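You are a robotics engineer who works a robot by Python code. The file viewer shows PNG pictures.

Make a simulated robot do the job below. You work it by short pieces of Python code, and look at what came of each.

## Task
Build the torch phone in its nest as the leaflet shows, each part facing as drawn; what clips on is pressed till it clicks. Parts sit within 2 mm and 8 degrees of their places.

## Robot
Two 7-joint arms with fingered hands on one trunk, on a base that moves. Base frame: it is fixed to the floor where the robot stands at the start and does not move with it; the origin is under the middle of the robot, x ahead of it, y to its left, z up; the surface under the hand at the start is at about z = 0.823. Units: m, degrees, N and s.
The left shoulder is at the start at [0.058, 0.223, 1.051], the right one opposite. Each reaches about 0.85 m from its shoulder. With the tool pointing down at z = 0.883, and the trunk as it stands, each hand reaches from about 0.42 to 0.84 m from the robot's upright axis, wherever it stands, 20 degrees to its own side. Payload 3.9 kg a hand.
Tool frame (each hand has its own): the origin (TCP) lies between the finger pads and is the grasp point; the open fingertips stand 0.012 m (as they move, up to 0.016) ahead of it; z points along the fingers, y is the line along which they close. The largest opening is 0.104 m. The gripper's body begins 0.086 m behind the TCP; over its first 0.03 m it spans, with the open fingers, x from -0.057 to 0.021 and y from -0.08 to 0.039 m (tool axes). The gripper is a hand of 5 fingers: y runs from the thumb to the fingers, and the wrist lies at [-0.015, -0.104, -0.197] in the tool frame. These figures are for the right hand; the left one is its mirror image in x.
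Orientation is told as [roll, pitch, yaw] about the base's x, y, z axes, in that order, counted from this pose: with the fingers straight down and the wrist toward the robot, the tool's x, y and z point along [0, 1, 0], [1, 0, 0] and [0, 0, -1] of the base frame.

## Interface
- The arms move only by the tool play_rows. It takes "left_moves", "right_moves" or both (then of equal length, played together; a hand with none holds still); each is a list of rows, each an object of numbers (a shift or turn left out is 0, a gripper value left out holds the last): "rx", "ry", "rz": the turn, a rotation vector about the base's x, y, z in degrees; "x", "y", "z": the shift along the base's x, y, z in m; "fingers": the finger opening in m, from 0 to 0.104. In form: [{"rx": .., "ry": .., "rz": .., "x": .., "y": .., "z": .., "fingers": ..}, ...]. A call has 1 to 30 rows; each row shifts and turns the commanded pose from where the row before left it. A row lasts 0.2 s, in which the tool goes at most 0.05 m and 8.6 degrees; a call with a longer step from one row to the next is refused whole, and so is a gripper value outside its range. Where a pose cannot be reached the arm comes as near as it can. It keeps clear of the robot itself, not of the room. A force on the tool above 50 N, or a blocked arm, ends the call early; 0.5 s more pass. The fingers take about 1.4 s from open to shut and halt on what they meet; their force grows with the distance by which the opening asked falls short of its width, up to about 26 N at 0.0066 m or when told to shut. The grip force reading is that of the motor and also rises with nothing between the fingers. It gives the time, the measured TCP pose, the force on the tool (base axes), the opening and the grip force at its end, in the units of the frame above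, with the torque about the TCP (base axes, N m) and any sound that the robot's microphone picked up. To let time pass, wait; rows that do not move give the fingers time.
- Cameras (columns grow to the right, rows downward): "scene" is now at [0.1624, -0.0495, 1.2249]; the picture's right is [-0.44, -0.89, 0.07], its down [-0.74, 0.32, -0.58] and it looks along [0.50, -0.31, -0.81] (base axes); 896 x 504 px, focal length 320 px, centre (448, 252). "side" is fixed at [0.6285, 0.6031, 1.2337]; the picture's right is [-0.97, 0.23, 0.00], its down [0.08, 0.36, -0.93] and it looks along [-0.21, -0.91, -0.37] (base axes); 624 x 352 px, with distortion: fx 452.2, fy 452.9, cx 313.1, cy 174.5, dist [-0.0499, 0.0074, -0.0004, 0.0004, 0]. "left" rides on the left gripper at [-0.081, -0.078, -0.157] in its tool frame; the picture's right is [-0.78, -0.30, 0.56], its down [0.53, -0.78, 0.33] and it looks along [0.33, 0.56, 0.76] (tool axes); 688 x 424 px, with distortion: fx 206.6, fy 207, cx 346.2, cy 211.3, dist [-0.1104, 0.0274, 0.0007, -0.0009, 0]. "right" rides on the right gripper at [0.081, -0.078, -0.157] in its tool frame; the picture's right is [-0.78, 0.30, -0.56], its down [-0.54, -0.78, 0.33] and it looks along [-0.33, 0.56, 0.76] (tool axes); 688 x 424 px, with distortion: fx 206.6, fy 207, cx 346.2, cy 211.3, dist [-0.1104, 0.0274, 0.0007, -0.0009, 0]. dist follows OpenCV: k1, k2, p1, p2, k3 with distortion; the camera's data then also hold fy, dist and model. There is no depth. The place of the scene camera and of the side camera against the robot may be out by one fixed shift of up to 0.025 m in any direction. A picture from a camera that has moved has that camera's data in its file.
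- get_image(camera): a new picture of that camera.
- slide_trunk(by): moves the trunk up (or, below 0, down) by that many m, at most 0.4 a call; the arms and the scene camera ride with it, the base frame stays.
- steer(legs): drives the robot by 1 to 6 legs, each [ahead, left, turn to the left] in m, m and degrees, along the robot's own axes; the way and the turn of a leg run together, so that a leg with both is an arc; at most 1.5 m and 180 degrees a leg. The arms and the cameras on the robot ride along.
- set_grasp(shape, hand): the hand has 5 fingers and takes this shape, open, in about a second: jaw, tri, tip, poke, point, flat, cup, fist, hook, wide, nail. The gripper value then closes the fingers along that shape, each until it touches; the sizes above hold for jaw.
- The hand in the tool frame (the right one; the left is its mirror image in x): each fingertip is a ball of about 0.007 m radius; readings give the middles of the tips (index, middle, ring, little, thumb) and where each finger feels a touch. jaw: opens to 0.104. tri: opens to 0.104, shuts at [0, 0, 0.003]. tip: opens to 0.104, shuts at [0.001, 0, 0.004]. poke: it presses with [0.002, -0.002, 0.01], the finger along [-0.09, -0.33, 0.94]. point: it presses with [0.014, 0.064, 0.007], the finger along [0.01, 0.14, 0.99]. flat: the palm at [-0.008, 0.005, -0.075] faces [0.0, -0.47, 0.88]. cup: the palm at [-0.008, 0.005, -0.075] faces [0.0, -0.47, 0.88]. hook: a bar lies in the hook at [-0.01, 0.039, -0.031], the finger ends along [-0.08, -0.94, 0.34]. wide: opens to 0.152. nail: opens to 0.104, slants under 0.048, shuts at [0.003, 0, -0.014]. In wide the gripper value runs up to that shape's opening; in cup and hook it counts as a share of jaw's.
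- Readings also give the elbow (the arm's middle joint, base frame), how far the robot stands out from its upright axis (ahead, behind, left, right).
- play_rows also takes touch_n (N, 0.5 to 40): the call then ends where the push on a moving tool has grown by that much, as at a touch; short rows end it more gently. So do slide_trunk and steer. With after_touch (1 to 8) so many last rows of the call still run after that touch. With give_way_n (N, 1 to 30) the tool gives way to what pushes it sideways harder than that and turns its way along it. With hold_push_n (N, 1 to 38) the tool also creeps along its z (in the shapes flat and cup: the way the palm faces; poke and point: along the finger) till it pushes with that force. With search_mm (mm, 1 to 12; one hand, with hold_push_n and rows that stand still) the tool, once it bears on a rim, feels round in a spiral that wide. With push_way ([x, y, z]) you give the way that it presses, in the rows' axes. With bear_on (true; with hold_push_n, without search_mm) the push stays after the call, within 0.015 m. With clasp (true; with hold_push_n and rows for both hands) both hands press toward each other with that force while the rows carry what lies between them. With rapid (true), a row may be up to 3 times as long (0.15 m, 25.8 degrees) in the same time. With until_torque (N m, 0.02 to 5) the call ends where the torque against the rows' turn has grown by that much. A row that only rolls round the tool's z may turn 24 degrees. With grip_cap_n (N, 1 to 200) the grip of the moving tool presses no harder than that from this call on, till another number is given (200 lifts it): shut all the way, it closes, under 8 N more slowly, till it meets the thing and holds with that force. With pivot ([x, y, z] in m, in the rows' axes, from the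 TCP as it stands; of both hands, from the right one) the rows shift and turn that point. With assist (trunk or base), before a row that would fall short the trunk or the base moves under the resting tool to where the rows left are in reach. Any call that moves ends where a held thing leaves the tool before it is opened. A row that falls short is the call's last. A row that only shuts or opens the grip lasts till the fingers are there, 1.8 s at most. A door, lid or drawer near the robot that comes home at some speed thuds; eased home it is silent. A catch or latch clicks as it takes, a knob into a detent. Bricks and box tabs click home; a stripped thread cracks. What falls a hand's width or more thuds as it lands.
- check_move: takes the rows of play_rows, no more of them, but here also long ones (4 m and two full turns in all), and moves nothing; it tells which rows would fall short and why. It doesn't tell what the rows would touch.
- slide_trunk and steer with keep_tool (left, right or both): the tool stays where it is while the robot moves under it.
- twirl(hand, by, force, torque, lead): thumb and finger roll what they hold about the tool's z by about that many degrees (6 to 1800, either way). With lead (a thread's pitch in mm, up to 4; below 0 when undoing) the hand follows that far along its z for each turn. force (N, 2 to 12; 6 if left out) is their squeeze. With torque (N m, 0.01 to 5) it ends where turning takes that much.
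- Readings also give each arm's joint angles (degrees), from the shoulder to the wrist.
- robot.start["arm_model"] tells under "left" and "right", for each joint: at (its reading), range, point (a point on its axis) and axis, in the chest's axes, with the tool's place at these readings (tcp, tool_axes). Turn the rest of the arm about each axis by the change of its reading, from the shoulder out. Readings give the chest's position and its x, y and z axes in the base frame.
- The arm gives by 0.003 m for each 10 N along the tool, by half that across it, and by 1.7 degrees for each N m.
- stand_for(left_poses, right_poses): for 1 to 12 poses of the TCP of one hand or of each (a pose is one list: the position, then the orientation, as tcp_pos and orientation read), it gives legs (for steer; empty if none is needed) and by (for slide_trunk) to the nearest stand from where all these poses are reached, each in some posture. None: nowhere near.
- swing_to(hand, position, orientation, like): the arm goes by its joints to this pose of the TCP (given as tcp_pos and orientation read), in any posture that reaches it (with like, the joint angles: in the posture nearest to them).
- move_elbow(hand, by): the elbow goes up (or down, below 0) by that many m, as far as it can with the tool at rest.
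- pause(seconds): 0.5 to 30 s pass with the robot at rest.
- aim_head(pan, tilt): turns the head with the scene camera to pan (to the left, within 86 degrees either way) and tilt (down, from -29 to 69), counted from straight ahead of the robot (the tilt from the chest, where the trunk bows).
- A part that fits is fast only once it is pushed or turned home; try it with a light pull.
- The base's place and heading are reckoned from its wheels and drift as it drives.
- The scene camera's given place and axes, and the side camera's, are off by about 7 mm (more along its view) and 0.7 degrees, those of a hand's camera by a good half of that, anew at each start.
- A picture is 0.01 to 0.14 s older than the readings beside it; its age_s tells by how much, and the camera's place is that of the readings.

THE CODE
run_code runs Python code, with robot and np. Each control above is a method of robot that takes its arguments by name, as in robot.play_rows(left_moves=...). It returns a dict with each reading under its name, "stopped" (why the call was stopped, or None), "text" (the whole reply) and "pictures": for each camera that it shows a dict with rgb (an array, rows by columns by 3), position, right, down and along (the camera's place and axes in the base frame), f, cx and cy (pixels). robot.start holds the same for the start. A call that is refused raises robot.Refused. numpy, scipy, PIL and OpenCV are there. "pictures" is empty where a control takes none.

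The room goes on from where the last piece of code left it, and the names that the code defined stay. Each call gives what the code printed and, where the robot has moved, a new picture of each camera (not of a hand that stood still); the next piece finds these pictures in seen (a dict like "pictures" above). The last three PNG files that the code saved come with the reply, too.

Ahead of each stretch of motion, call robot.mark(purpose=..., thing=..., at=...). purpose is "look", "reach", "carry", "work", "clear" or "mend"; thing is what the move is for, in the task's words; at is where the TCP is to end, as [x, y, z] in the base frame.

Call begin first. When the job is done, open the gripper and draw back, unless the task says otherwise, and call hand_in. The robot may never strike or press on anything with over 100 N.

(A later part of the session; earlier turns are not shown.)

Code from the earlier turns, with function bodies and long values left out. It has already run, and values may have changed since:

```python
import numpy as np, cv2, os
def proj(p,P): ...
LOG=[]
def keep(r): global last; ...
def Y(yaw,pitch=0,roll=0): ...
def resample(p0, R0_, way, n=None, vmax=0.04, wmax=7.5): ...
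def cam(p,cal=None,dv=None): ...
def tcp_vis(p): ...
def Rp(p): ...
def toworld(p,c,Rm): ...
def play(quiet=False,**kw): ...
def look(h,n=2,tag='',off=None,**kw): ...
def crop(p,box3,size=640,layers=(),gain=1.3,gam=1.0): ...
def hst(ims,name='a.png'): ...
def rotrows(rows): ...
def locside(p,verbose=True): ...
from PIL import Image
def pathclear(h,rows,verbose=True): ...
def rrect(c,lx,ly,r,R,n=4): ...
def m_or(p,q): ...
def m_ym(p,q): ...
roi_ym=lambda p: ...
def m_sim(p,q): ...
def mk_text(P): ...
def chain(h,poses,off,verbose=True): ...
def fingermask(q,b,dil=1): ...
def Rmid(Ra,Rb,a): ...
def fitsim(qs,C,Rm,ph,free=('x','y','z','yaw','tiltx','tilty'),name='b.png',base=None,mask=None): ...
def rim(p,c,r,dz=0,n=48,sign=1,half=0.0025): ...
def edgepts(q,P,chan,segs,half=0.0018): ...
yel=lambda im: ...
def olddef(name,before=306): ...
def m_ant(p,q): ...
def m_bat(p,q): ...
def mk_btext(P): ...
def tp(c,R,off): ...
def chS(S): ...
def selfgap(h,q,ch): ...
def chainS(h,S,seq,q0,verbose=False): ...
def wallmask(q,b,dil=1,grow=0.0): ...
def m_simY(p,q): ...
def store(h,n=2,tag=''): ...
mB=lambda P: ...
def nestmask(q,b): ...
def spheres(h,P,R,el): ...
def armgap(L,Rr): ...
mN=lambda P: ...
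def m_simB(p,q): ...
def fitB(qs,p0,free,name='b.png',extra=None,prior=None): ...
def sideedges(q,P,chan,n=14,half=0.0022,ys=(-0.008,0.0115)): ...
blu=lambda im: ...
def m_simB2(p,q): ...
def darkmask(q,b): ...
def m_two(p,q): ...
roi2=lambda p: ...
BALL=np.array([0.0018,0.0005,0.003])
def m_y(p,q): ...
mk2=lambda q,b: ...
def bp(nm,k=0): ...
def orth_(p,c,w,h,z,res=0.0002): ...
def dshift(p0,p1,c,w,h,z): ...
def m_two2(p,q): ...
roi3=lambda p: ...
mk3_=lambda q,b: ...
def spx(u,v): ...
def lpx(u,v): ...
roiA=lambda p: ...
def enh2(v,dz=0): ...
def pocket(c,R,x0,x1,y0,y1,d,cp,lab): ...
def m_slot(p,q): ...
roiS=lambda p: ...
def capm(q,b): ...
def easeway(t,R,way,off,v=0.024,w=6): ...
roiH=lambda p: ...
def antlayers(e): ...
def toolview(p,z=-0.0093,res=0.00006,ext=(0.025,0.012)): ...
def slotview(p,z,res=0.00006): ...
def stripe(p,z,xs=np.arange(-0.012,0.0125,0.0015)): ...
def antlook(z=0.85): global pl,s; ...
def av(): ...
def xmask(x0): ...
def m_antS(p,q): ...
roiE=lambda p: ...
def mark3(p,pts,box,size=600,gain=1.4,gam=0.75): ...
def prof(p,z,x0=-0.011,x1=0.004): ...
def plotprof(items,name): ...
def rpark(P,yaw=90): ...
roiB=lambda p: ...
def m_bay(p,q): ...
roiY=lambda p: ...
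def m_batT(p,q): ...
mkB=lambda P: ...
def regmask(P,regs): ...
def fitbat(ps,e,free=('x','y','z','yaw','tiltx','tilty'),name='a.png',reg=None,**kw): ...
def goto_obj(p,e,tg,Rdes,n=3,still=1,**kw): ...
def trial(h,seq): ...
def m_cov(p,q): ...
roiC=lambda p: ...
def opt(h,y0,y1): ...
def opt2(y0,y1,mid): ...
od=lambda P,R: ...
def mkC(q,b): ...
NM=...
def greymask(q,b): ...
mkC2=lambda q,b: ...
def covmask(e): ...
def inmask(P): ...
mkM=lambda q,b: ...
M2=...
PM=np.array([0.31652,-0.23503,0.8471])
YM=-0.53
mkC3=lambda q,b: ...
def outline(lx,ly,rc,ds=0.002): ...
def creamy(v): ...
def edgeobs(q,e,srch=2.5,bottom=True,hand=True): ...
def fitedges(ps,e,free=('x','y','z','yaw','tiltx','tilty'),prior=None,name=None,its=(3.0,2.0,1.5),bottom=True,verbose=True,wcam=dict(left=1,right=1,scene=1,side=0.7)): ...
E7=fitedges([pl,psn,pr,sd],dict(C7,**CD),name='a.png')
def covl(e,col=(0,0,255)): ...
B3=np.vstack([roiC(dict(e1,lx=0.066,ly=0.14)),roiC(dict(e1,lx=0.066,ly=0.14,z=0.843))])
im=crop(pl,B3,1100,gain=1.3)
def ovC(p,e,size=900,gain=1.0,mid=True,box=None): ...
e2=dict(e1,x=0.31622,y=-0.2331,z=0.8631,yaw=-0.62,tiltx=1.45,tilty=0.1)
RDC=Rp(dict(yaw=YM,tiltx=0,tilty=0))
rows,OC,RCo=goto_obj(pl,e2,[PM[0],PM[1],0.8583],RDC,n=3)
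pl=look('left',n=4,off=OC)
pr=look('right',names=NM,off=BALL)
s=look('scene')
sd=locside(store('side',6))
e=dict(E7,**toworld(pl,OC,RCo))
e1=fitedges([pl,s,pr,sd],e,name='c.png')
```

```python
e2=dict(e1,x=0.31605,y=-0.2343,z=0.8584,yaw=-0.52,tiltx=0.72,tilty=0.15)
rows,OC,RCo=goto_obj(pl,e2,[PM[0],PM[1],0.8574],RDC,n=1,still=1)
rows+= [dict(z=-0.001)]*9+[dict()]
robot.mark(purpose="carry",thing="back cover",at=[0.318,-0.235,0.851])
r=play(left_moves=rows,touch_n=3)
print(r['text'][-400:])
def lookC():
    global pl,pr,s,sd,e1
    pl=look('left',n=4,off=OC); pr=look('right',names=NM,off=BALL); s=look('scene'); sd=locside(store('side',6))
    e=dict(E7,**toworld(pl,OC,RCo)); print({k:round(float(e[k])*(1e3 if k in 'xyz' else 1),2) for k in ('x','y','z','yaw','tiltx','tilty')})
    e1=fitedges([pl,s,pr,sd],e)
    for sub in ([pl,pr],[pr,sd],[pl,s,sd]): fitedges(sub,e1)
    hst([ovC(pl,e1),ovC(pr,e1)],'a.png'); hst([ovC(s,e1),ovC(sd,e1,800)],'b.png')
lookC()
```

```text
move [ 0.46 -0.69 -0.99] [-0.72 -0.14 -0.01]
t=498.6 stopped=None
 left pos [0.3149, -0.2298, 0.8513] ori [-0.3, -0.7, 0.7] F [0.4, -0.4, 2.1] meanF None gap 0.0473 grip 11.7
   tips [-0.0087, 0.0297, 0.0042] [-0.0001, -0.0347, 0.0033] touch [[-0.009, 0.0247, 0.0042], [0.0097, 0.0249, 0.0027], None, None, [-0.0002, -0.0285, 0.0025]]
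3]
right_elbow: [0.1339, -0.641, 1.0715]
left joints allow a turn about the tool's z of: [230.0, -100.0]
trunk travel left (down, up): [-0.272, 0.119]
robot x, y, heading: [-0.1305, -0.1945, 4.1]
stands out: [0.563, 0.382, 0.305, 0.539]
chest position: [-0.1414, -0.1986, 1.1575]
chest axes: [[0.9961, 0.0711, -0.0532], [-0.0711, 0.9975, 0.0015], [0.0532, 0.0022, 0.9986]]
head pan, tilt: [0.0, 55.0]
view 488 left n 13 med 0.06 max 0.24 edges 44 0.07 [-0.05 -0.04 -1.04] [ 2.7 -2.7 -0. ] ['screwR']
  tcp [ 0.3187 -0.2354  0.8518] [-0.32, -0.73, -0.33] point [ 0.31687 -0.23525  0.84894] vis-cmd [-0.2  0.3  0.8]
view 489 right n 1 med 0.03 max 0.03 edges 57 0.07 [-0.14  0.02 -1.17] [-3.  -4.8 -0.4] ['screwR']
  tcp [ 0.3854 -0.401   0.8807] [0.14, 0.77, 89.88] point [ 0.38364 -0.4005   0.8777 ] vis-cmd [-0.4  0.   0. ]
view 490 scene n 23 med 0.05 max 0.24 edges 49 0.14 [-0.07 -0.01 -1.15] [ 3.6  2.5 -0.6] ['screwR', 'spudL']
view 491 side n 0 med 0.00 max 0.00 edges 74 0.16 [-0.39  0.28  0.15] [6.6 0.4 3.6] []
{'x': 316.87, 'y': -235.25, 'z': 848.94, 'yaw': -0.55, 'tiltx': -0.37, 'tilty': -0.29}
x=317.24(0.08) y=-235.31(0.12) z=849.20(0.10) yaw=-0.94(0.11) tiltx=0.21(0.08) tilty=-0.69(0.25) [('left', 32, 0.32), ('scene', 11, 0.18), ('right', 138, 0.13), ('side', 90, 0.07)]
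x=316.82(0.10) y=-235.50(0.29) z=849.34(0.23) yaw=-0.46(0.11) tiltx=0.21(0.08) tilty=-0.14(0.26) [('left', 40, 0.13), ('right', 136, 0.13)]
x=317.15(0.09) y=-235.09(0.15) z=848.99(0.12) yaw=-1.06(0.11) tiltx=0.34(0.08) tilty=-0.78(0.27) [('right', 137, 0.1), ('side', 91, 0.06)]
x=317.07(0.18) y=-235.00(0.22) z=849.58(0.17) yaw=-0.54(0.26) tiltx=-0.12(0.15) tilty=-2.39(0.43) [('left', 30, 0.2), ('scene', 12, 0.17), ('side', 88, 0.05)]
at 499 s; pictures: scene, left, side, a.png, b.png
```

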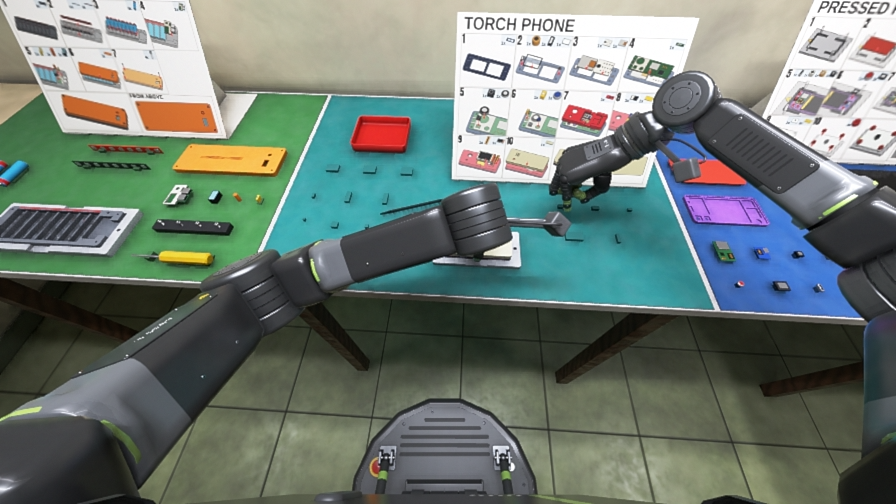

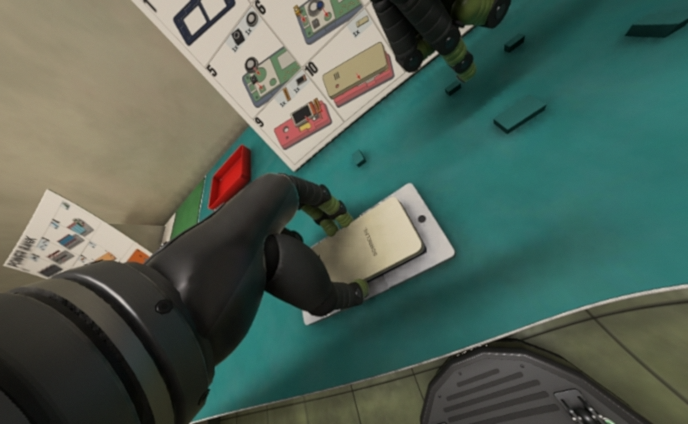

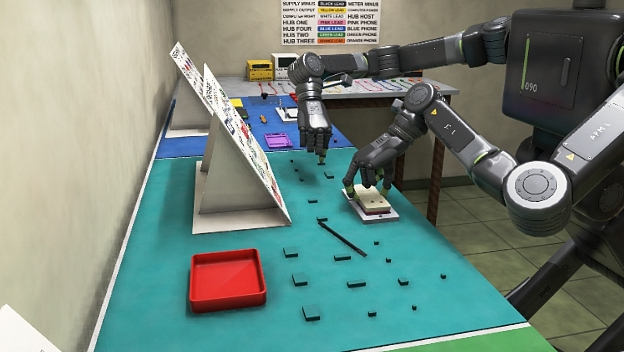

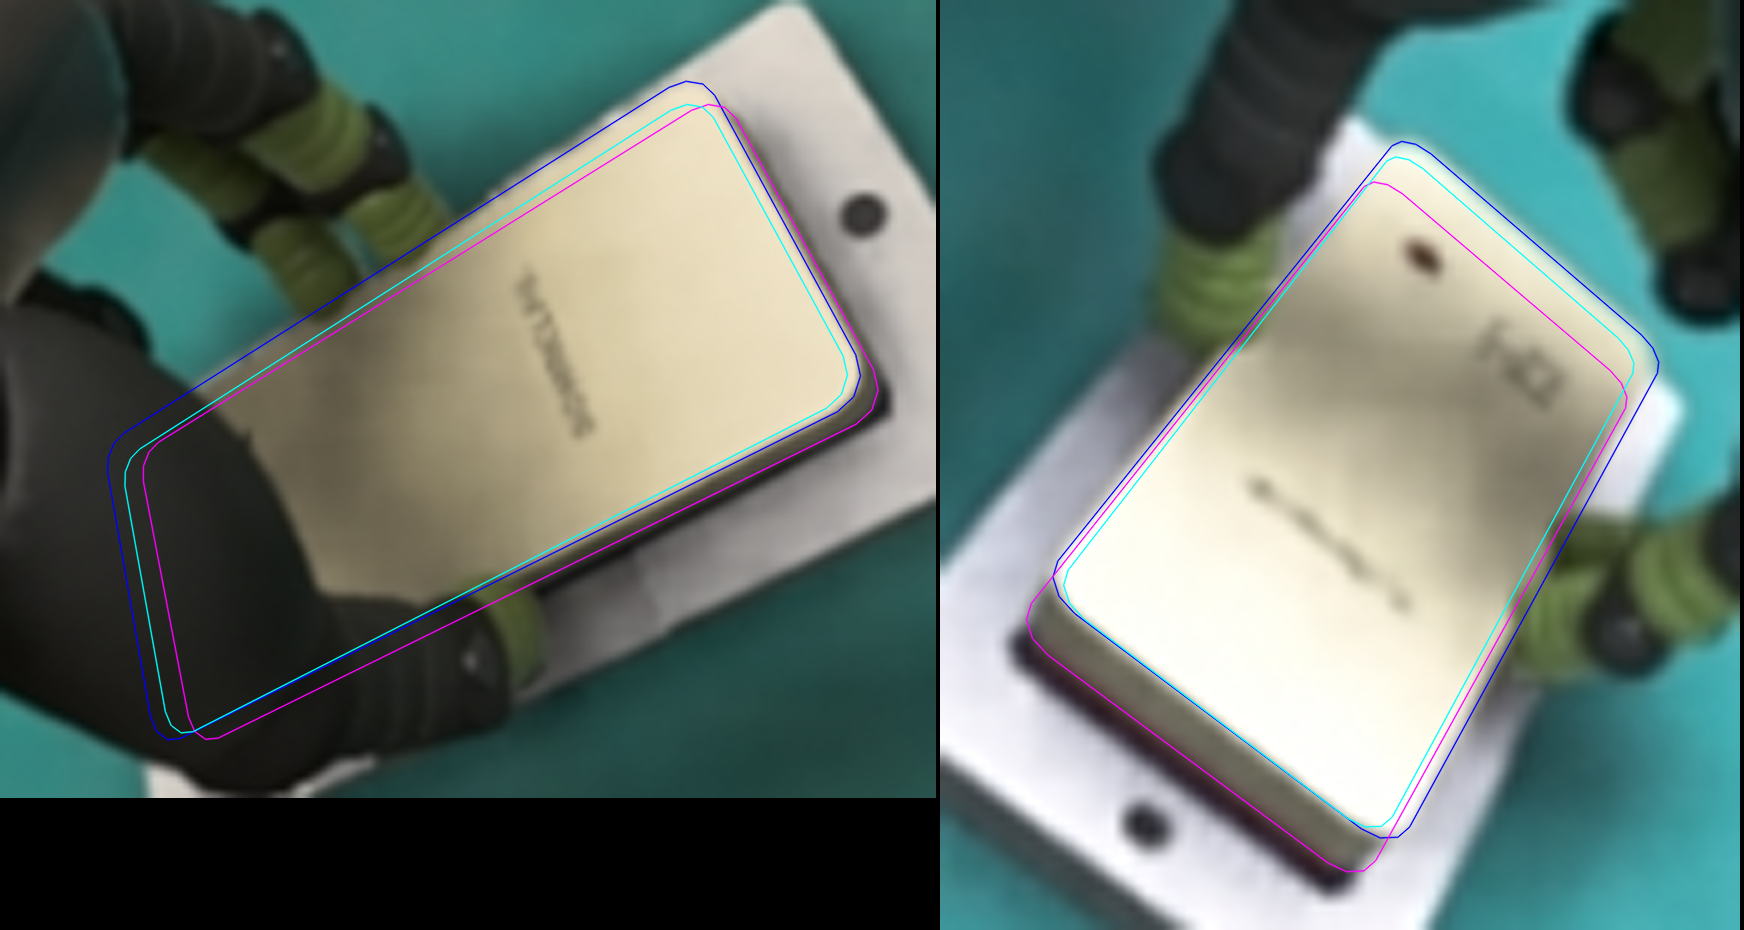

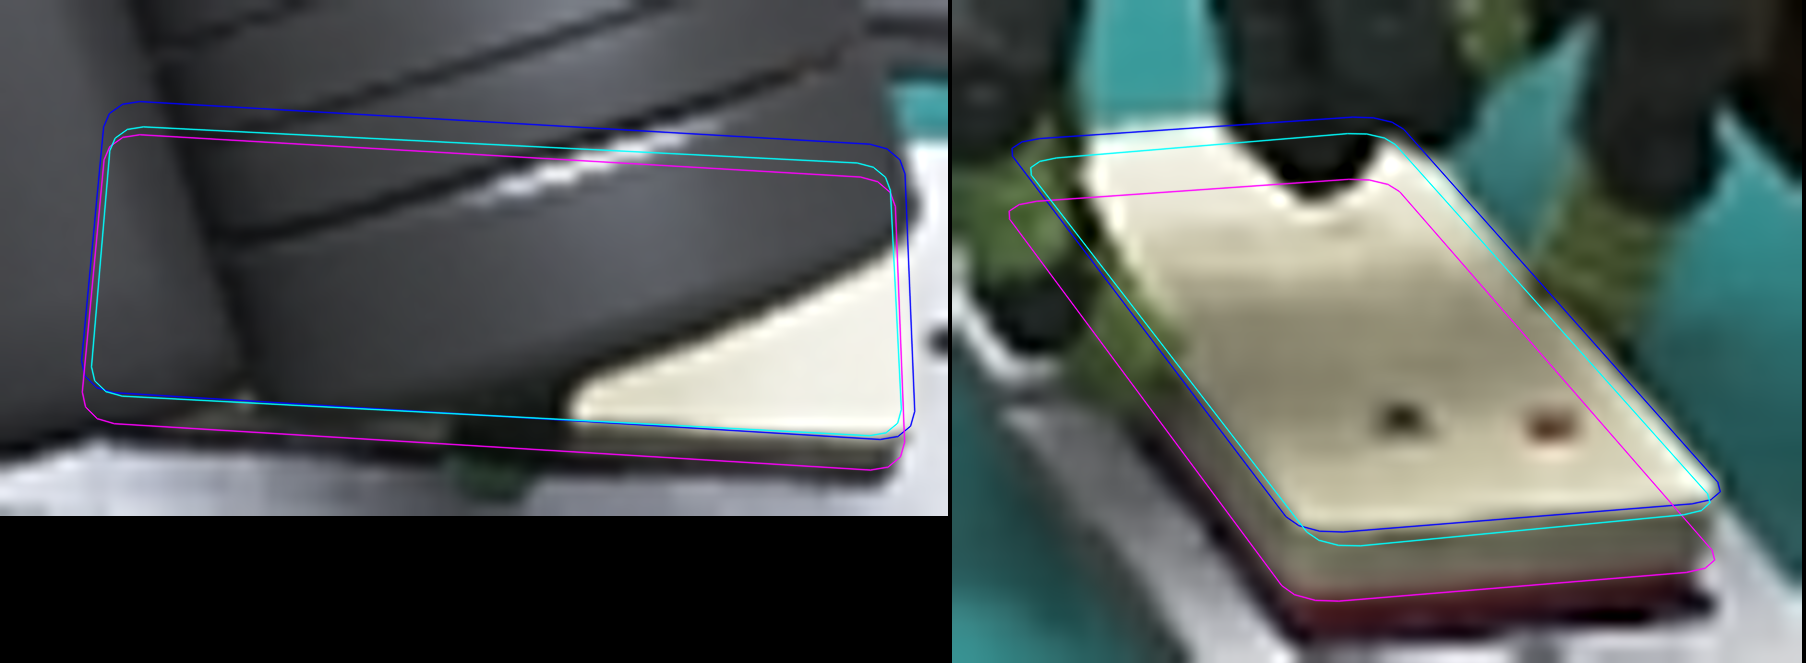

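```python
robot.mark(purpose="work",thing="back cover",at=[0.318,-0.235,0.850])
r=play(left_moves=[dict()]*7,hold_push_n=20)
print(r['text'][:700])
print([ (k,v) for k,v in r.items() if 'sound' in k or 'heard' in k])
```

```text
t=500.4 stopped=None
 left pos [0.3161, -0.2307, 0.8467] ori [-0.6, -1.1, 0.8] F [-1.9, 1.9, 16.2] meanF [-1.49, 1.2, 14.1] gap 0.0481 grip 11.9
   tips [-0.0087, 0.0297, 0.0042] [0.0005, -0.0346, 0.0033] touch [[-0.0088, 0.0252, 0.003], [0.0103, 0.025, 0.0033], None, None, [0.0006, -0.0291, 0.0034]]
 heard: snap
time_s: 500.4
left_tcp_pos: [0.3161, -0.2307, 0.8467]
left_orientation: [-0.6, -1.1, 0.8]
left_force: [-1.9, 1.9, 16.2]
left_mean force: [-1.49, 1.2, 14.1]
left_torque: [0.04, 0.09, 0.07]
left_finger_gap: 0.0481
left_gripper_force: 11.9
left_shape: tri
left_fingertips: [[-0.0087, 0.0297, 0.0042], [0.0096, 0.0295, 0.0032], [0.0244, -0.0033, -0.0661], [0.0372, -0.0062, -0.071], [0.0005, -0.0346, 0.0033]]
left_touch: [[-0.0088, 0.0252, 0.003], [0.0103, 0.025, 0.0033], -, -, [0.0006, -0.0291, 0.0034]]
left_joint angles: [53.2, 6.5, -70.1, 103.0, 14.7, -98.5, 70.1]
left_elbow: [0.1324, 0.0666, 0.9544]
right_tcp_pos: [0.3848, -0.3935, 0.8819]
right_orientation: [0.1, 0.7, 91.1]
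right_force: [-0.8,
[('heard', 'snap')]
at 500 s; pictures: scene, left, side
```

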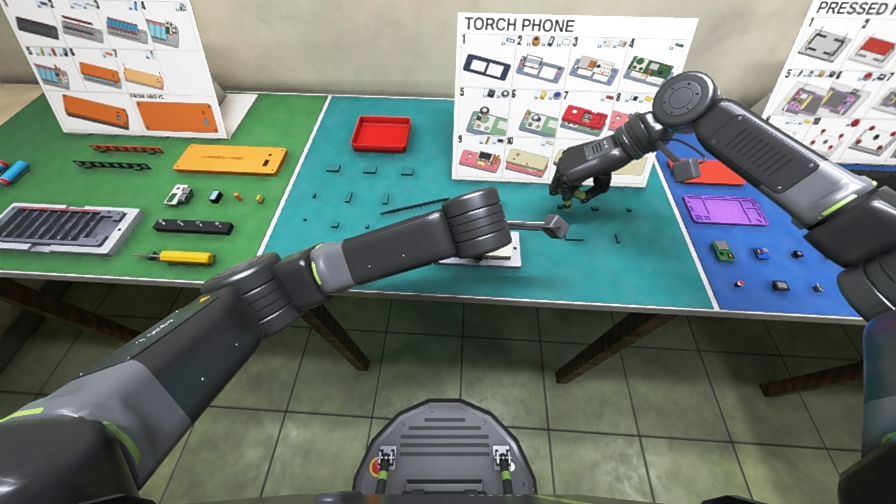

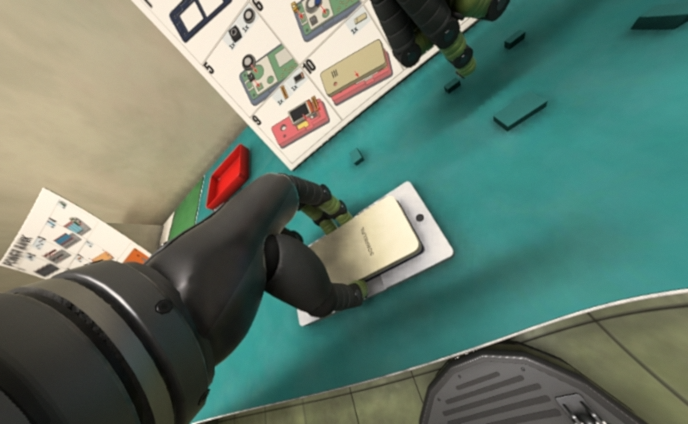

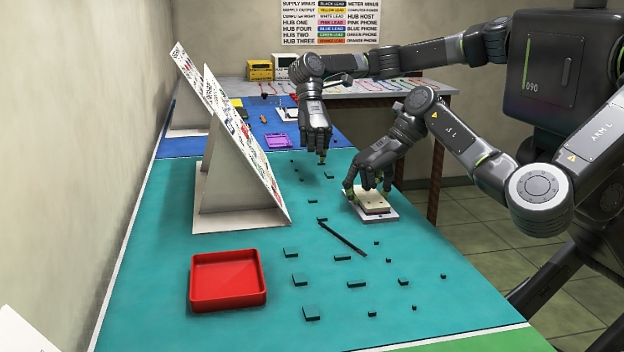

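```python
def lookC2(z0,cams=None):
    global pl,pr,s,sd,e1
    pl=look('left',n=4,off=OC); pr=look('right',names=NM,off=BALL); s=look('scene'); sd=locside(store('side',6))
    for z in z0:
        e=dict(E7,x=0.3167,y=-0.2351,z=z,yaw=-0.55,tiltx=0,tilty=0)
        e1=fitedges([pl,s,pr,sd],e)
    for sub in ([pl,pr],[pr,sd],[pl,s,sd]): fitedges(sub,e1)
    hst([ovC(pl,e1,mid=False),ovC(pr,e1,mid=False)],'a.png'); hst([ovC(s,e1,mid=False),ovC(sd,e1,800,mid=False)],'b.png')
lookC2([0.8485,0.8465,0.8475])
```

```text
view 492 left n 13 med 0.07 max 0.34 edges 41 0.08 [-0.11  0.02 -1.05] [ 3.3 -2.7  0.5] ['screwR']
  tcp [ 0.3192 -0.236   0.8461] [-0.52, -1.09, -0.27] point [ 0.31734 -0.23585  0.84324] vis-cmd [0. 0. 0.]
view 493 right n 1 med 0.05 max 0.05 edges 67 0.13 [-0.25  0.04 -1.25] [-3.6 -3.2 -0.1] ['screwR']
  tcp [ 0.3845 -0.4001  0.8806] [0.05, 0.9, 89.91] point [ 0.38266 -0.39967  0.87758] vis-cmd [-1.4  0.9 -0.1]
view 494 scene n 24 med 0.06 max 0.98 edges 45 0.12 [-0.08 -0.02 -1.15] [ 3.6  2.5 -0.8] ['screwR', 'spudL', 'spudR']
view 495 side n 0 med 0.00 max 0.00 edges 68 0.16 [-0.44  0.28  0.13] [7.4 2.2 3.9] []
x=317.42(0.08) y=-235.87(0.13) z=848.41(0.10) yaw=-0.97(0.12) tiltx=-0.16(0.07) tilty=-0.26(0.20) [('left', 42, 0.07), ('scene', 7, 0.59), ('right', 123, 0.14), ('side', 76, 0.08)]
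x=317.44(0.08) y=-235.88(0.13) z=848.42(0.10) yaw=-0.98(0.11) tiltx=-0.16(0.07) tilty=-0.31(0.21) [('left', 43, 0.08), ('scene', 7, 0.59), ('right', 125, 0.15), ('side', 77, 0.08)]
x=317.45(0.08) y=-235.86(0.13) z=848.40(0.10) yaw=-1.00(0.11) tiltx=-0.15(0.07) tilty=-0.29(0.20) [('left', 43, 0.08), ('scene', 7, 0.6), ('right', 124, 0.14), ('side', 76, 0.07)]
x=316.88(0.12) y=-236.41(0.28) z=848.86(0.23) yaw=-0.40(0.13) tiltx=-0.22(0.08) tilty=0.19(0.25) [('left', 44, 0.21), ('right', 119, 0.14)]
x=317.09(0.11) y=-235.50(0.18) z=848.08(0.15) yaw=-0.70(0.13) tiltx=-0.03(0.08) tilty=-0.27(0.31) [('right', 123, 0.09), ('side', 75, 0.1)]
x=317.82(0.43) y=-234.73(0.25) z=848.97(0.18) yaw=-0.59(0.27) tiltx=-0.33(0.17) tilty=-0.63(0.99) [('left', 19, 0.15), ('scene', 8, 0.19), ('side', 77, 0.07)]
at 500 s; pictures: a.png, b.png
```

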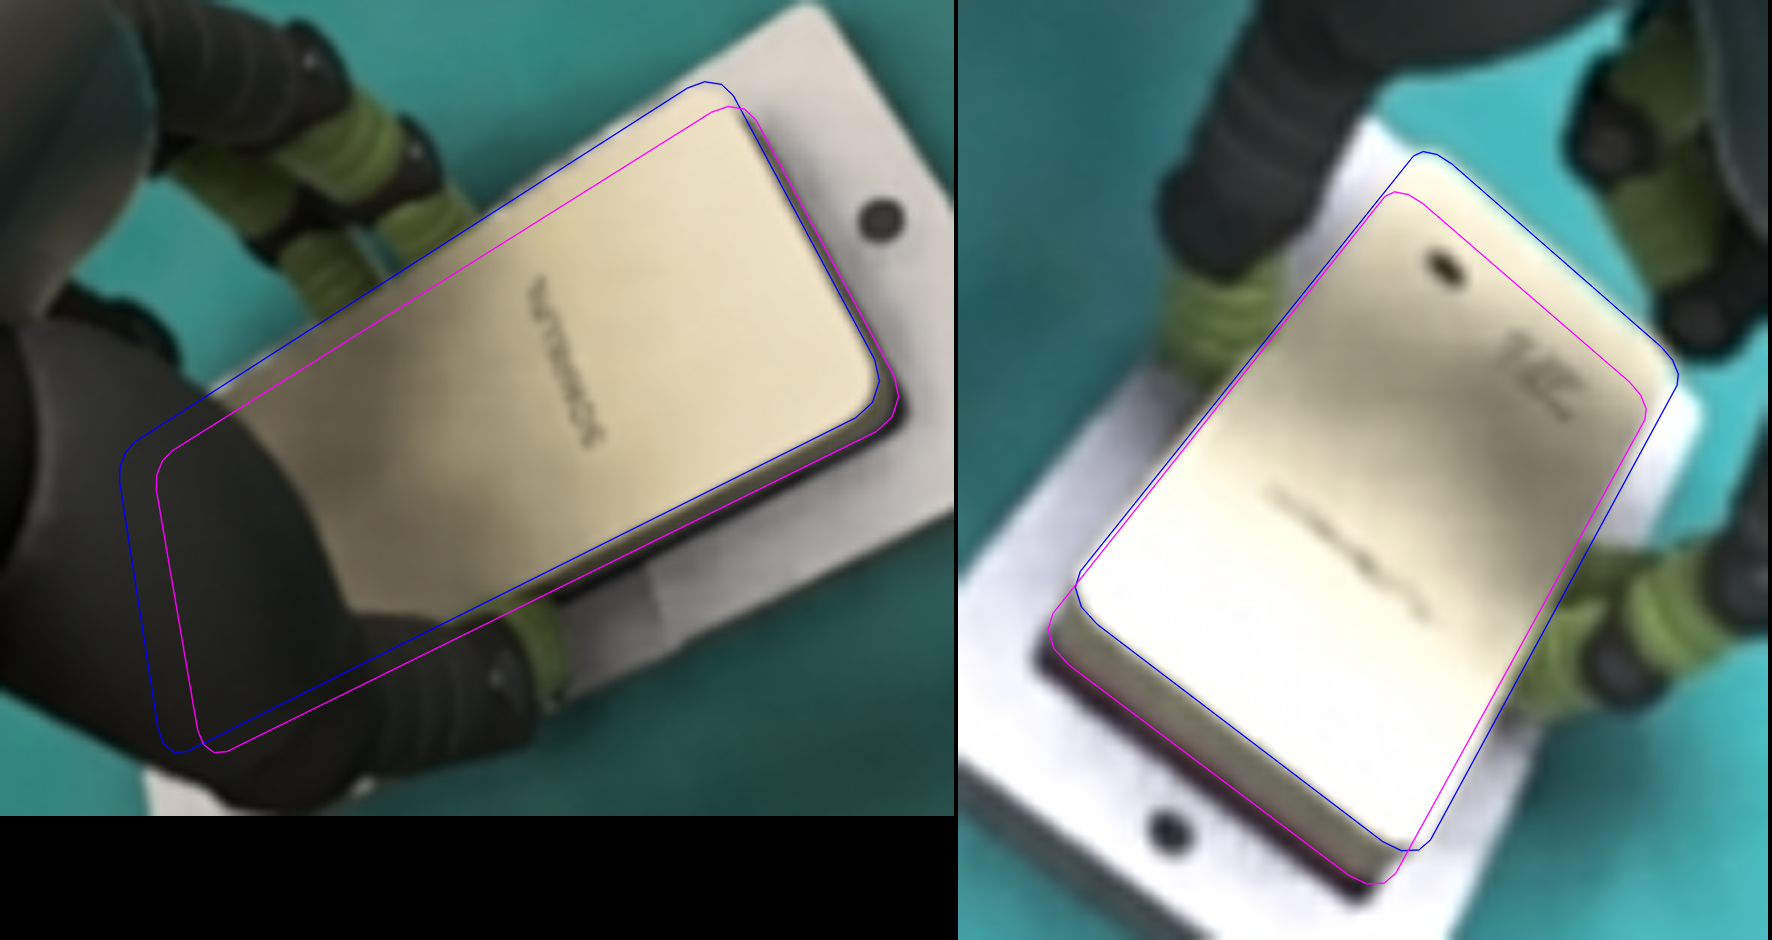

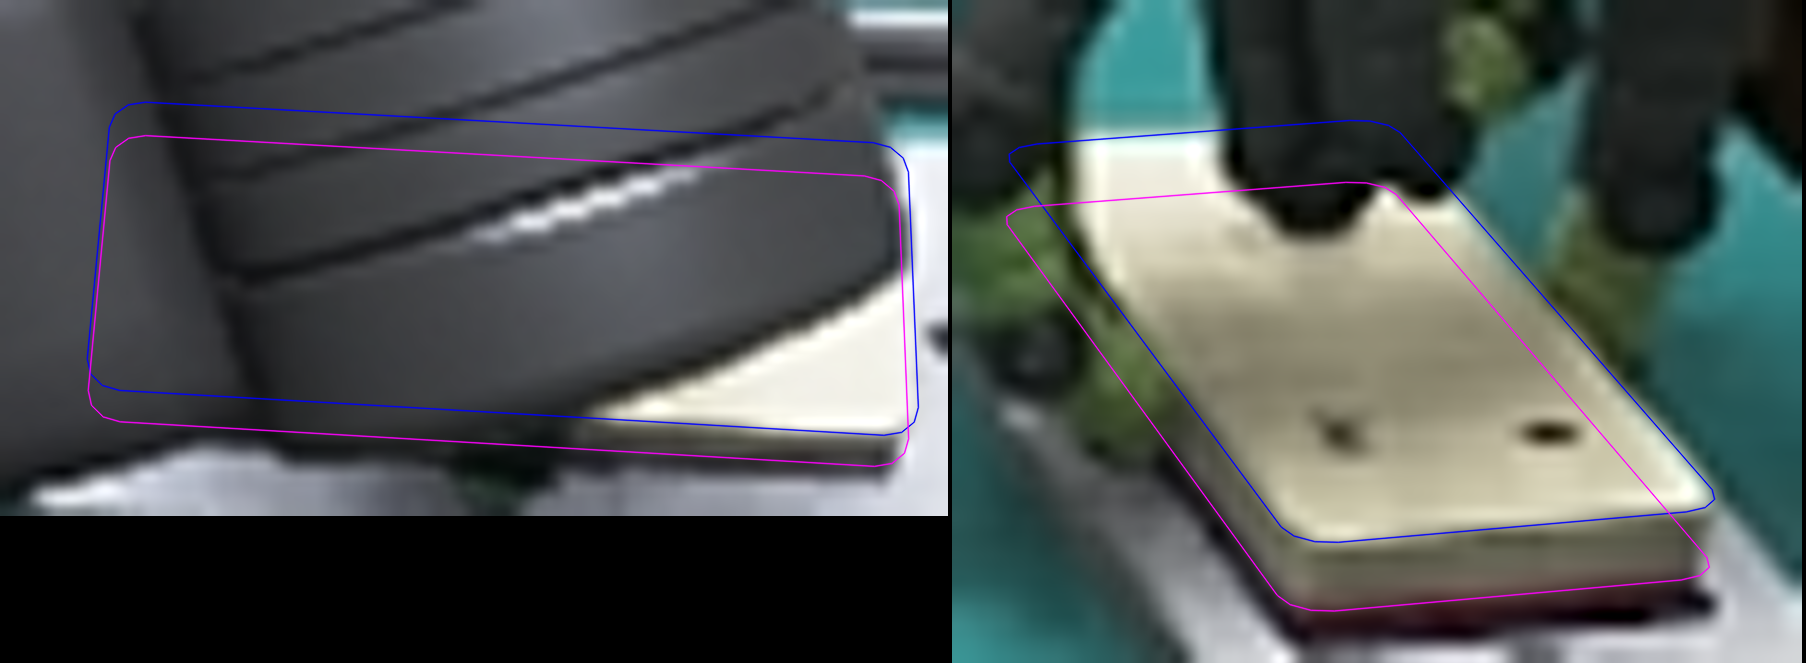

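```python
seenv=set()
for L in LOG:
    try:
        if L.get('left_shape')=='tri':
            g=round(L['left_finger_gap'],3)
            if g not in seenv: seenv.add(g); print(g,[t for i,t in enumerate(L['left_fingertips']) if i in(0,1,4)])
    except Exception as ex: pass
print(last['left_elbow'],last['right_elbow'],last['left_joint angles'],last['right_joint angles'])
print(robot.start['left_tcp_pos'],robot.start['left_orientation'],robot.start['right_tcp_pos'])
```

```text
0.097 [[-0.0078, 0.0554, 0.0038], [0.0084, 0.0534, 0.0052], [-0.0006, -0.058, 0.0019]]
0.068 [[-0.0094, 0.0406, 0.0038], [0.0093, 0.0411, 0.0036], [0.0, -0.0418, 0.0033]]
0.052 [[-0.0091, 0.0325, 0.0038], [0.0087, 0.0322, 0.0031], [-0.0002, -0.0353, 0.0031]]
0.048 [[-0.0087, 0.0297, 0.0042], [0.0095, 0.0305, 0.0036], [-0.0001, -0.0347, 0.0033]]
0.047 [[-0.0087, 0.0297, 0.0042], [0.0095, 0.0305, 0.0036], [-0.0001, -0.0347, 0.0033]]
[0.1324, 0.0666, 0.9544] [0.1339, -0.641, 1.0715] [53.2, 6.5, -70.1, 103.0, 14.7, -98.5, 70.1] [69.1, 50.3, -66.8, 82.1, 106.2, -73.9, -62.4]
[0.4961, -0.0948, 1.0788] [0.1, 0.1, 0.0] [0.3327, -0.3885, 1.0624]
at 500 s; pictures: none, as the robot has not moved
```

```python
t,R=tcp_vis(pl)
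t1=t+[0,0,0.0]
way=[(t+[0,0,0.016],R),(t+[0,0.005,0.045],R),(np.array([0.30,-0.17,0.945]),Y(0,0,0),0.085),(np.array([0.275,-0.06,0.985]),Y(0,0,0),0.1)]
rr=rotrows(resample(t,R,way[:1],n=2)+resample(way[0][0],R,way[1:],vmax=0.035))
rows=[dict(z=0.0043),dict(fingers=0.068)]+rr
print(len(rows)); print(pathclear('left',rows)); print(armgap(rows,[dict()]*len(rows)))
print(robot.check_move(left_moves=rows)['text'][:300])
```

```text
11
0 [ 0.319 -0.236  0.851] [ 54   6 -70 103  15 -99  70] 0 [0.14 0.06 0.95] [(37, 'table', 'thumbIP'), (130, 'leaflet', 'PIP')]
1 [ 0.319 -0.236  0.851] [ 54   6 -70 103  15 -99  70] 0 [0.14 0.06 0.95] [(37, 'table', 'thumbIP'), (130, 'leaflet', 'PIP')]
2 [ 0.319 -0.236  0.859] [  54    6  -69  103   16 -100   70] 0 [0.14 0.06 0.96] [(45, 'table', 'thumbIP'), (133, 'leaflet', 'index')]
3 [ 0.319 -0.236  0.867] [  55    6  -69  104   16 -101   70] 0 [0.14 0.06 0.96] [(53, 'table', 'thumbIP'), (135, 'leaflet', 'index')]
4 [ 0.318 -0.228  0.898] [  57    6  -66  107   19 -105   68] 0 [0.15 0.06 0.97] [(84, 'table', 'thumbIP'), (147, 'leaflet', 'index')]
5 [ 0.31  -0.204  0.92 ] [  58    9  -63  112   22 -109   67] 0 [0.15 0.08 0.98] [(100, 'table', 'fore1.0'), (164, 'leaflet', 'index')]
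6 [ 0.303 -0.179  0.941] [  59   11  -60  116   25 -113   67] 0 [0.15 0.1  0.98] [(107, 'table', 'fore1.0'), (182, 'leaflet', 'index')]
7 [ 0.296 -0.151  0.957] [  61   16  -58  121   30 -114   67] 0 [0.15 0.12 1.  ] [(119, 'table', 'fore1.0'), (197, 'leaflet', 'index')]
8 [ 0.289 -0.121  0.968] [  62   22  -57  125   35 -114   68] 0 [0.15 0.15 1.01] [(130, 'table', 'fore1.0'), (214, 'leaflet', 'index')]
9 [ 0.282 -0.09   0.979] [  63   27  -54  129   39 -114   67] 0 [0.14 0.18 1.02] [(138, 'table', 'fore1.0'), (235, 'leaflet', 'index')]
10 [ 0.275 -0.06   0.99 ] [  62   32  -49  132   43 -114   65] 0 [0.12 0.21 1.02] [(144, 'table', 'fore1.0'), (257, 'leaflet', 'index')]
[37, 37, 45, 53, 84, 100, 107, 119, 130, 138, 144]
[84, 84, 82, 81, 89, 115, 142, 172, 205, 238, 271]
every row is in reach
left fingertips at the last pose, as now bent (base frame): [[0.298, -0.064, 0.975], [0.297, -0.045, 0.976], [0.264, -0.03, 1.046], [0.261, -0.019, 1.051], [0.234, -0.055, 0.977]]
at 500 s; pictures: scene, side
```

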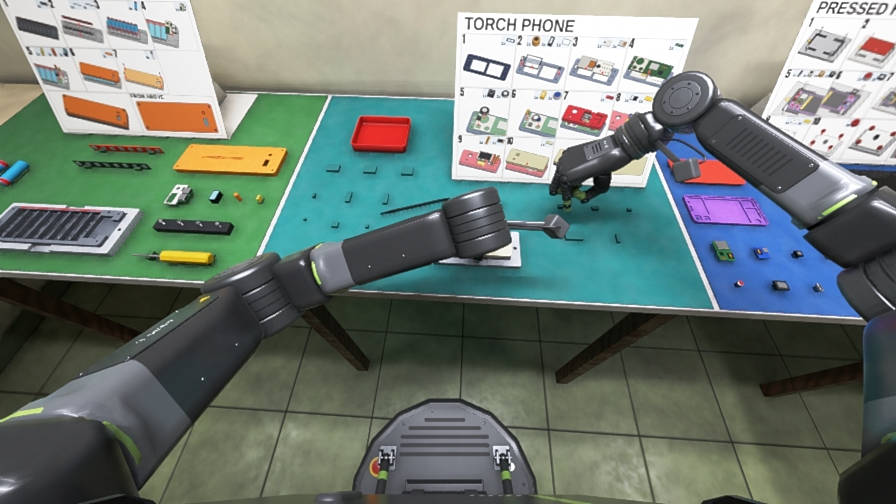

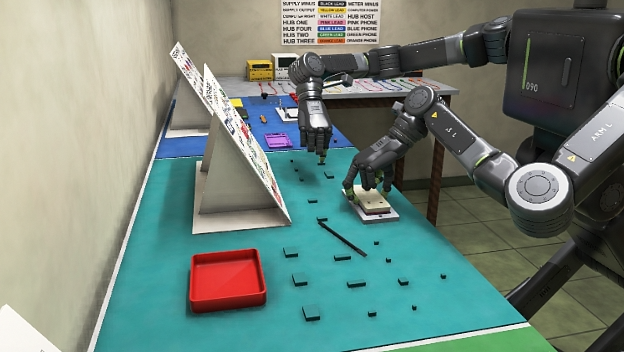

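```python
g=robot.get_image(camera='left')
print({k:g[k] for k in g if k.startswith('left_') and k not in('left_fingertips',)})
c=robot.check_move(left_moves=[dict()]); print(c['text'][:400])
```

```text
{}
every row is in reach
left fingertips at the last pose, as now bent (base frame): [[0.346, -0.239, 0.833], [0.345, -0.22, 0.834], [0.31, -0.205, 0.902], [0.308, -0.193, 0.907], [0.281, -0.23, 0.833]]
at 500 s; pictures: scene, side
```

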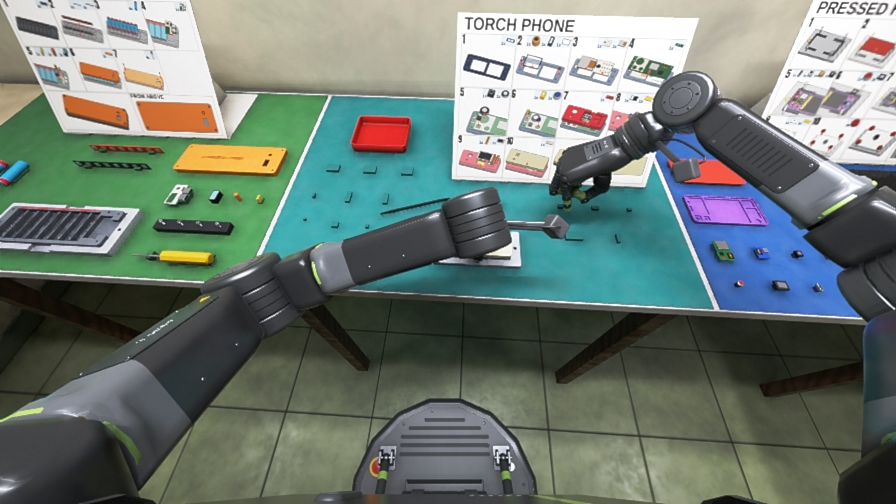

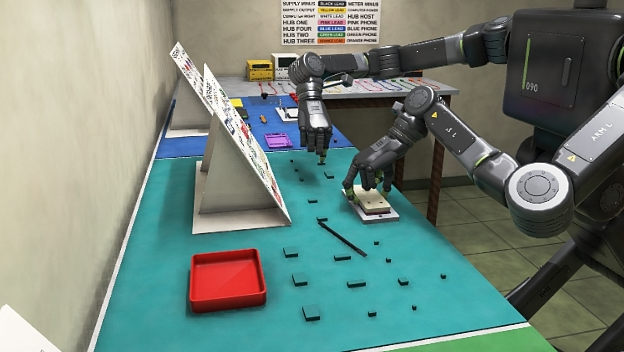

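```python
robot.mark(purpose="clear",thing="back cover",at=[0.275,-0.06,0.985])
r=play(left_moves=[dict(z=0.0045),dict(z=0.004)])
Fz=r['left_force'][2]
if r['stopped'] is None and -3<Fz<5:
    rows=[dict(fingers=0.068,z=0.0005)]+[dict(z=0.001)]+rr
    r=play(left_moves=rows)
else: print('check',Fz)
```

```text
t=501.1 stopped=None
 left pos [0.3153, -0.2313, 0.8474] ori [-0.2, -0.7, 0.7] F [-1.4, 0.9, 4.1] meanF None gap 0.0473 grip 12.9
   tips [-0.0107, 0.0301, 0.004] [0.0003, -0.0348, 0.0029] touch [[-0.0096, 0.0242, 0.0035], [0.0091, 0.0258, 0.003], None, None, [0.0004, -0.0285, 0.0031]]
t=505.0 stopped=None
 left pos [0.2686, -0.0533, 0.9853] ori [0.0, 0.3, 1.1] F [-0.6, 0.2, -0.1] meanF None gap 0.0942 grip 0.0
   tips [-0.0101, 0.0566, 0.0034] [0.0004, -0.0568, 0.0025] touch None
at 505 s; pictures: scene, left, side
```

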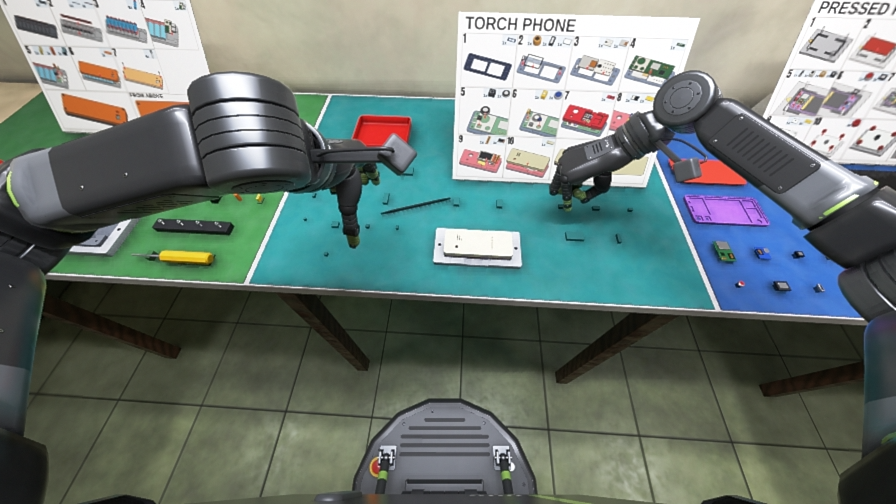

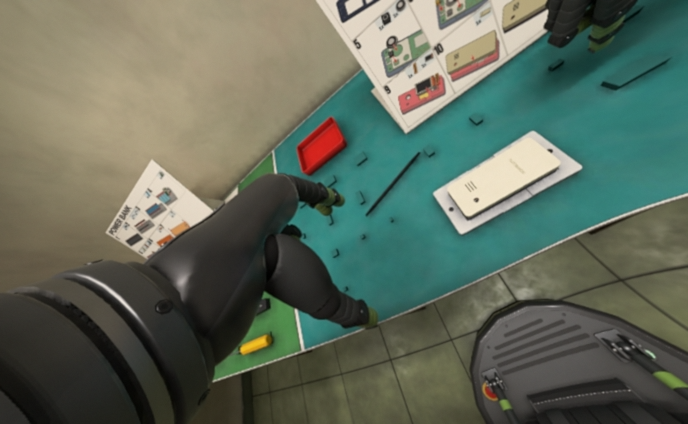

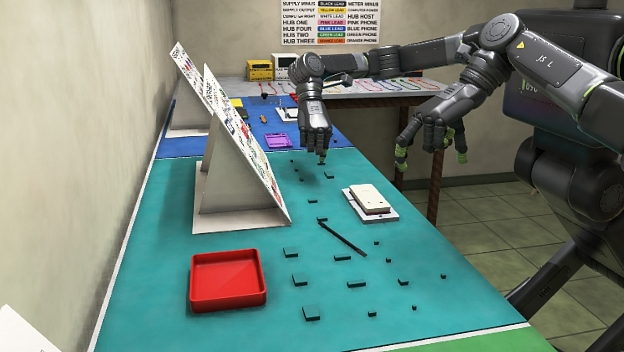

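```python
lookC2([0.8485,0.8475])
hst([np.array(crop(pr,B3,800,gain=0.95)),np.array(crop(sd,B3,800,gain=1.2))],'c.png')
```

```text
view 496 left n 15 med 0.09 max 0.24 edges 80 0.03 [-0.16 -0.14 -1.15] [ 4.  -2.6 -0.8] ['screwL', 'spudL', 'spudR']
  tcp [ 0.2737 -0.0578  0.9848] [-0.17, 0.2, 0.06] point [ 0.27185 -0.05766  0.98201] vis-cmd [  2.3   3.1 -10.2]
view 497 right n 1 med 0.07 max 0.07 edges 80 0.10 [-0.27  0.04 -1.01] [-3.3 -2.5  0.1] ['screwR']
  tcp [ 0.3852 -0.3991  0.8801] [0.22, 0.88, 89.89] point [ 0.38341 -0.39867  0.87712] vis-cmd [-0.7  1.9 -0.5]
view 498 scene n 25 med 0.06 max 0.39 edges 80 0.11 [-0.11 -0.01 -1.16] [ 3.2  3.1 -0.4] ['screwL', 'screwR', 'spudL', 'spudR']
view 499 side n 1 med 0.07 max 0.07 edges 67 0.12 [-0.4   0.3   0.17] [6.8 1.6 3.6] ['spudL']
x=317.13(0.07) y=-235.35(0.08) z=848.41(0.07) yaw=-0.75(0.11) tiltx=0.03(0.08) tilty=-1.18(0.30) [('left', 36, 0.17), ('scene', 100, 0.16), ('right', 126, 0.12), ('side', 116, 0.08)]
x=317.13(0.07) y=-235.34(0.08) z=848.40(0.07) yaw=-0.72(0.10) tiltx=0.03(0.08) tilty=-1.17(0.30) [('left', 32, 0.18), ('scene', 100, 0.15), ('right', 125, 0.13), ('side', 116, 0.08)]
x=317.05(0.06) y=-235.33(0.06) z=848.31(0.07) yaw=-0.56(0.12) tiltx=0.17(0.06) tilty=-0.19(0.28) [('left', 49, 0.07), ('right', 121, 0.06)]
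x=317.07(0.07) y=-235.28(0.18) z=848.23(0.14) yaw=-0.72(0.12) tiltx=0.07(0.10) tilty=-0.61(0.34) [('right', 121, 0.08), ('side', 112, 0.1)]
x=318.10(0.24) y=-235.05(0.11) z=848.54(0.10) yaw=-0.48(0.15) tiltx=-0.28(0.11) tilty=0.37(0.59) [('left', 36, 0.18), ('scene', 100, 0.15), ('side', 113, 0.06)]
at 505 s; pictures: a.png, b.png, c.png
```

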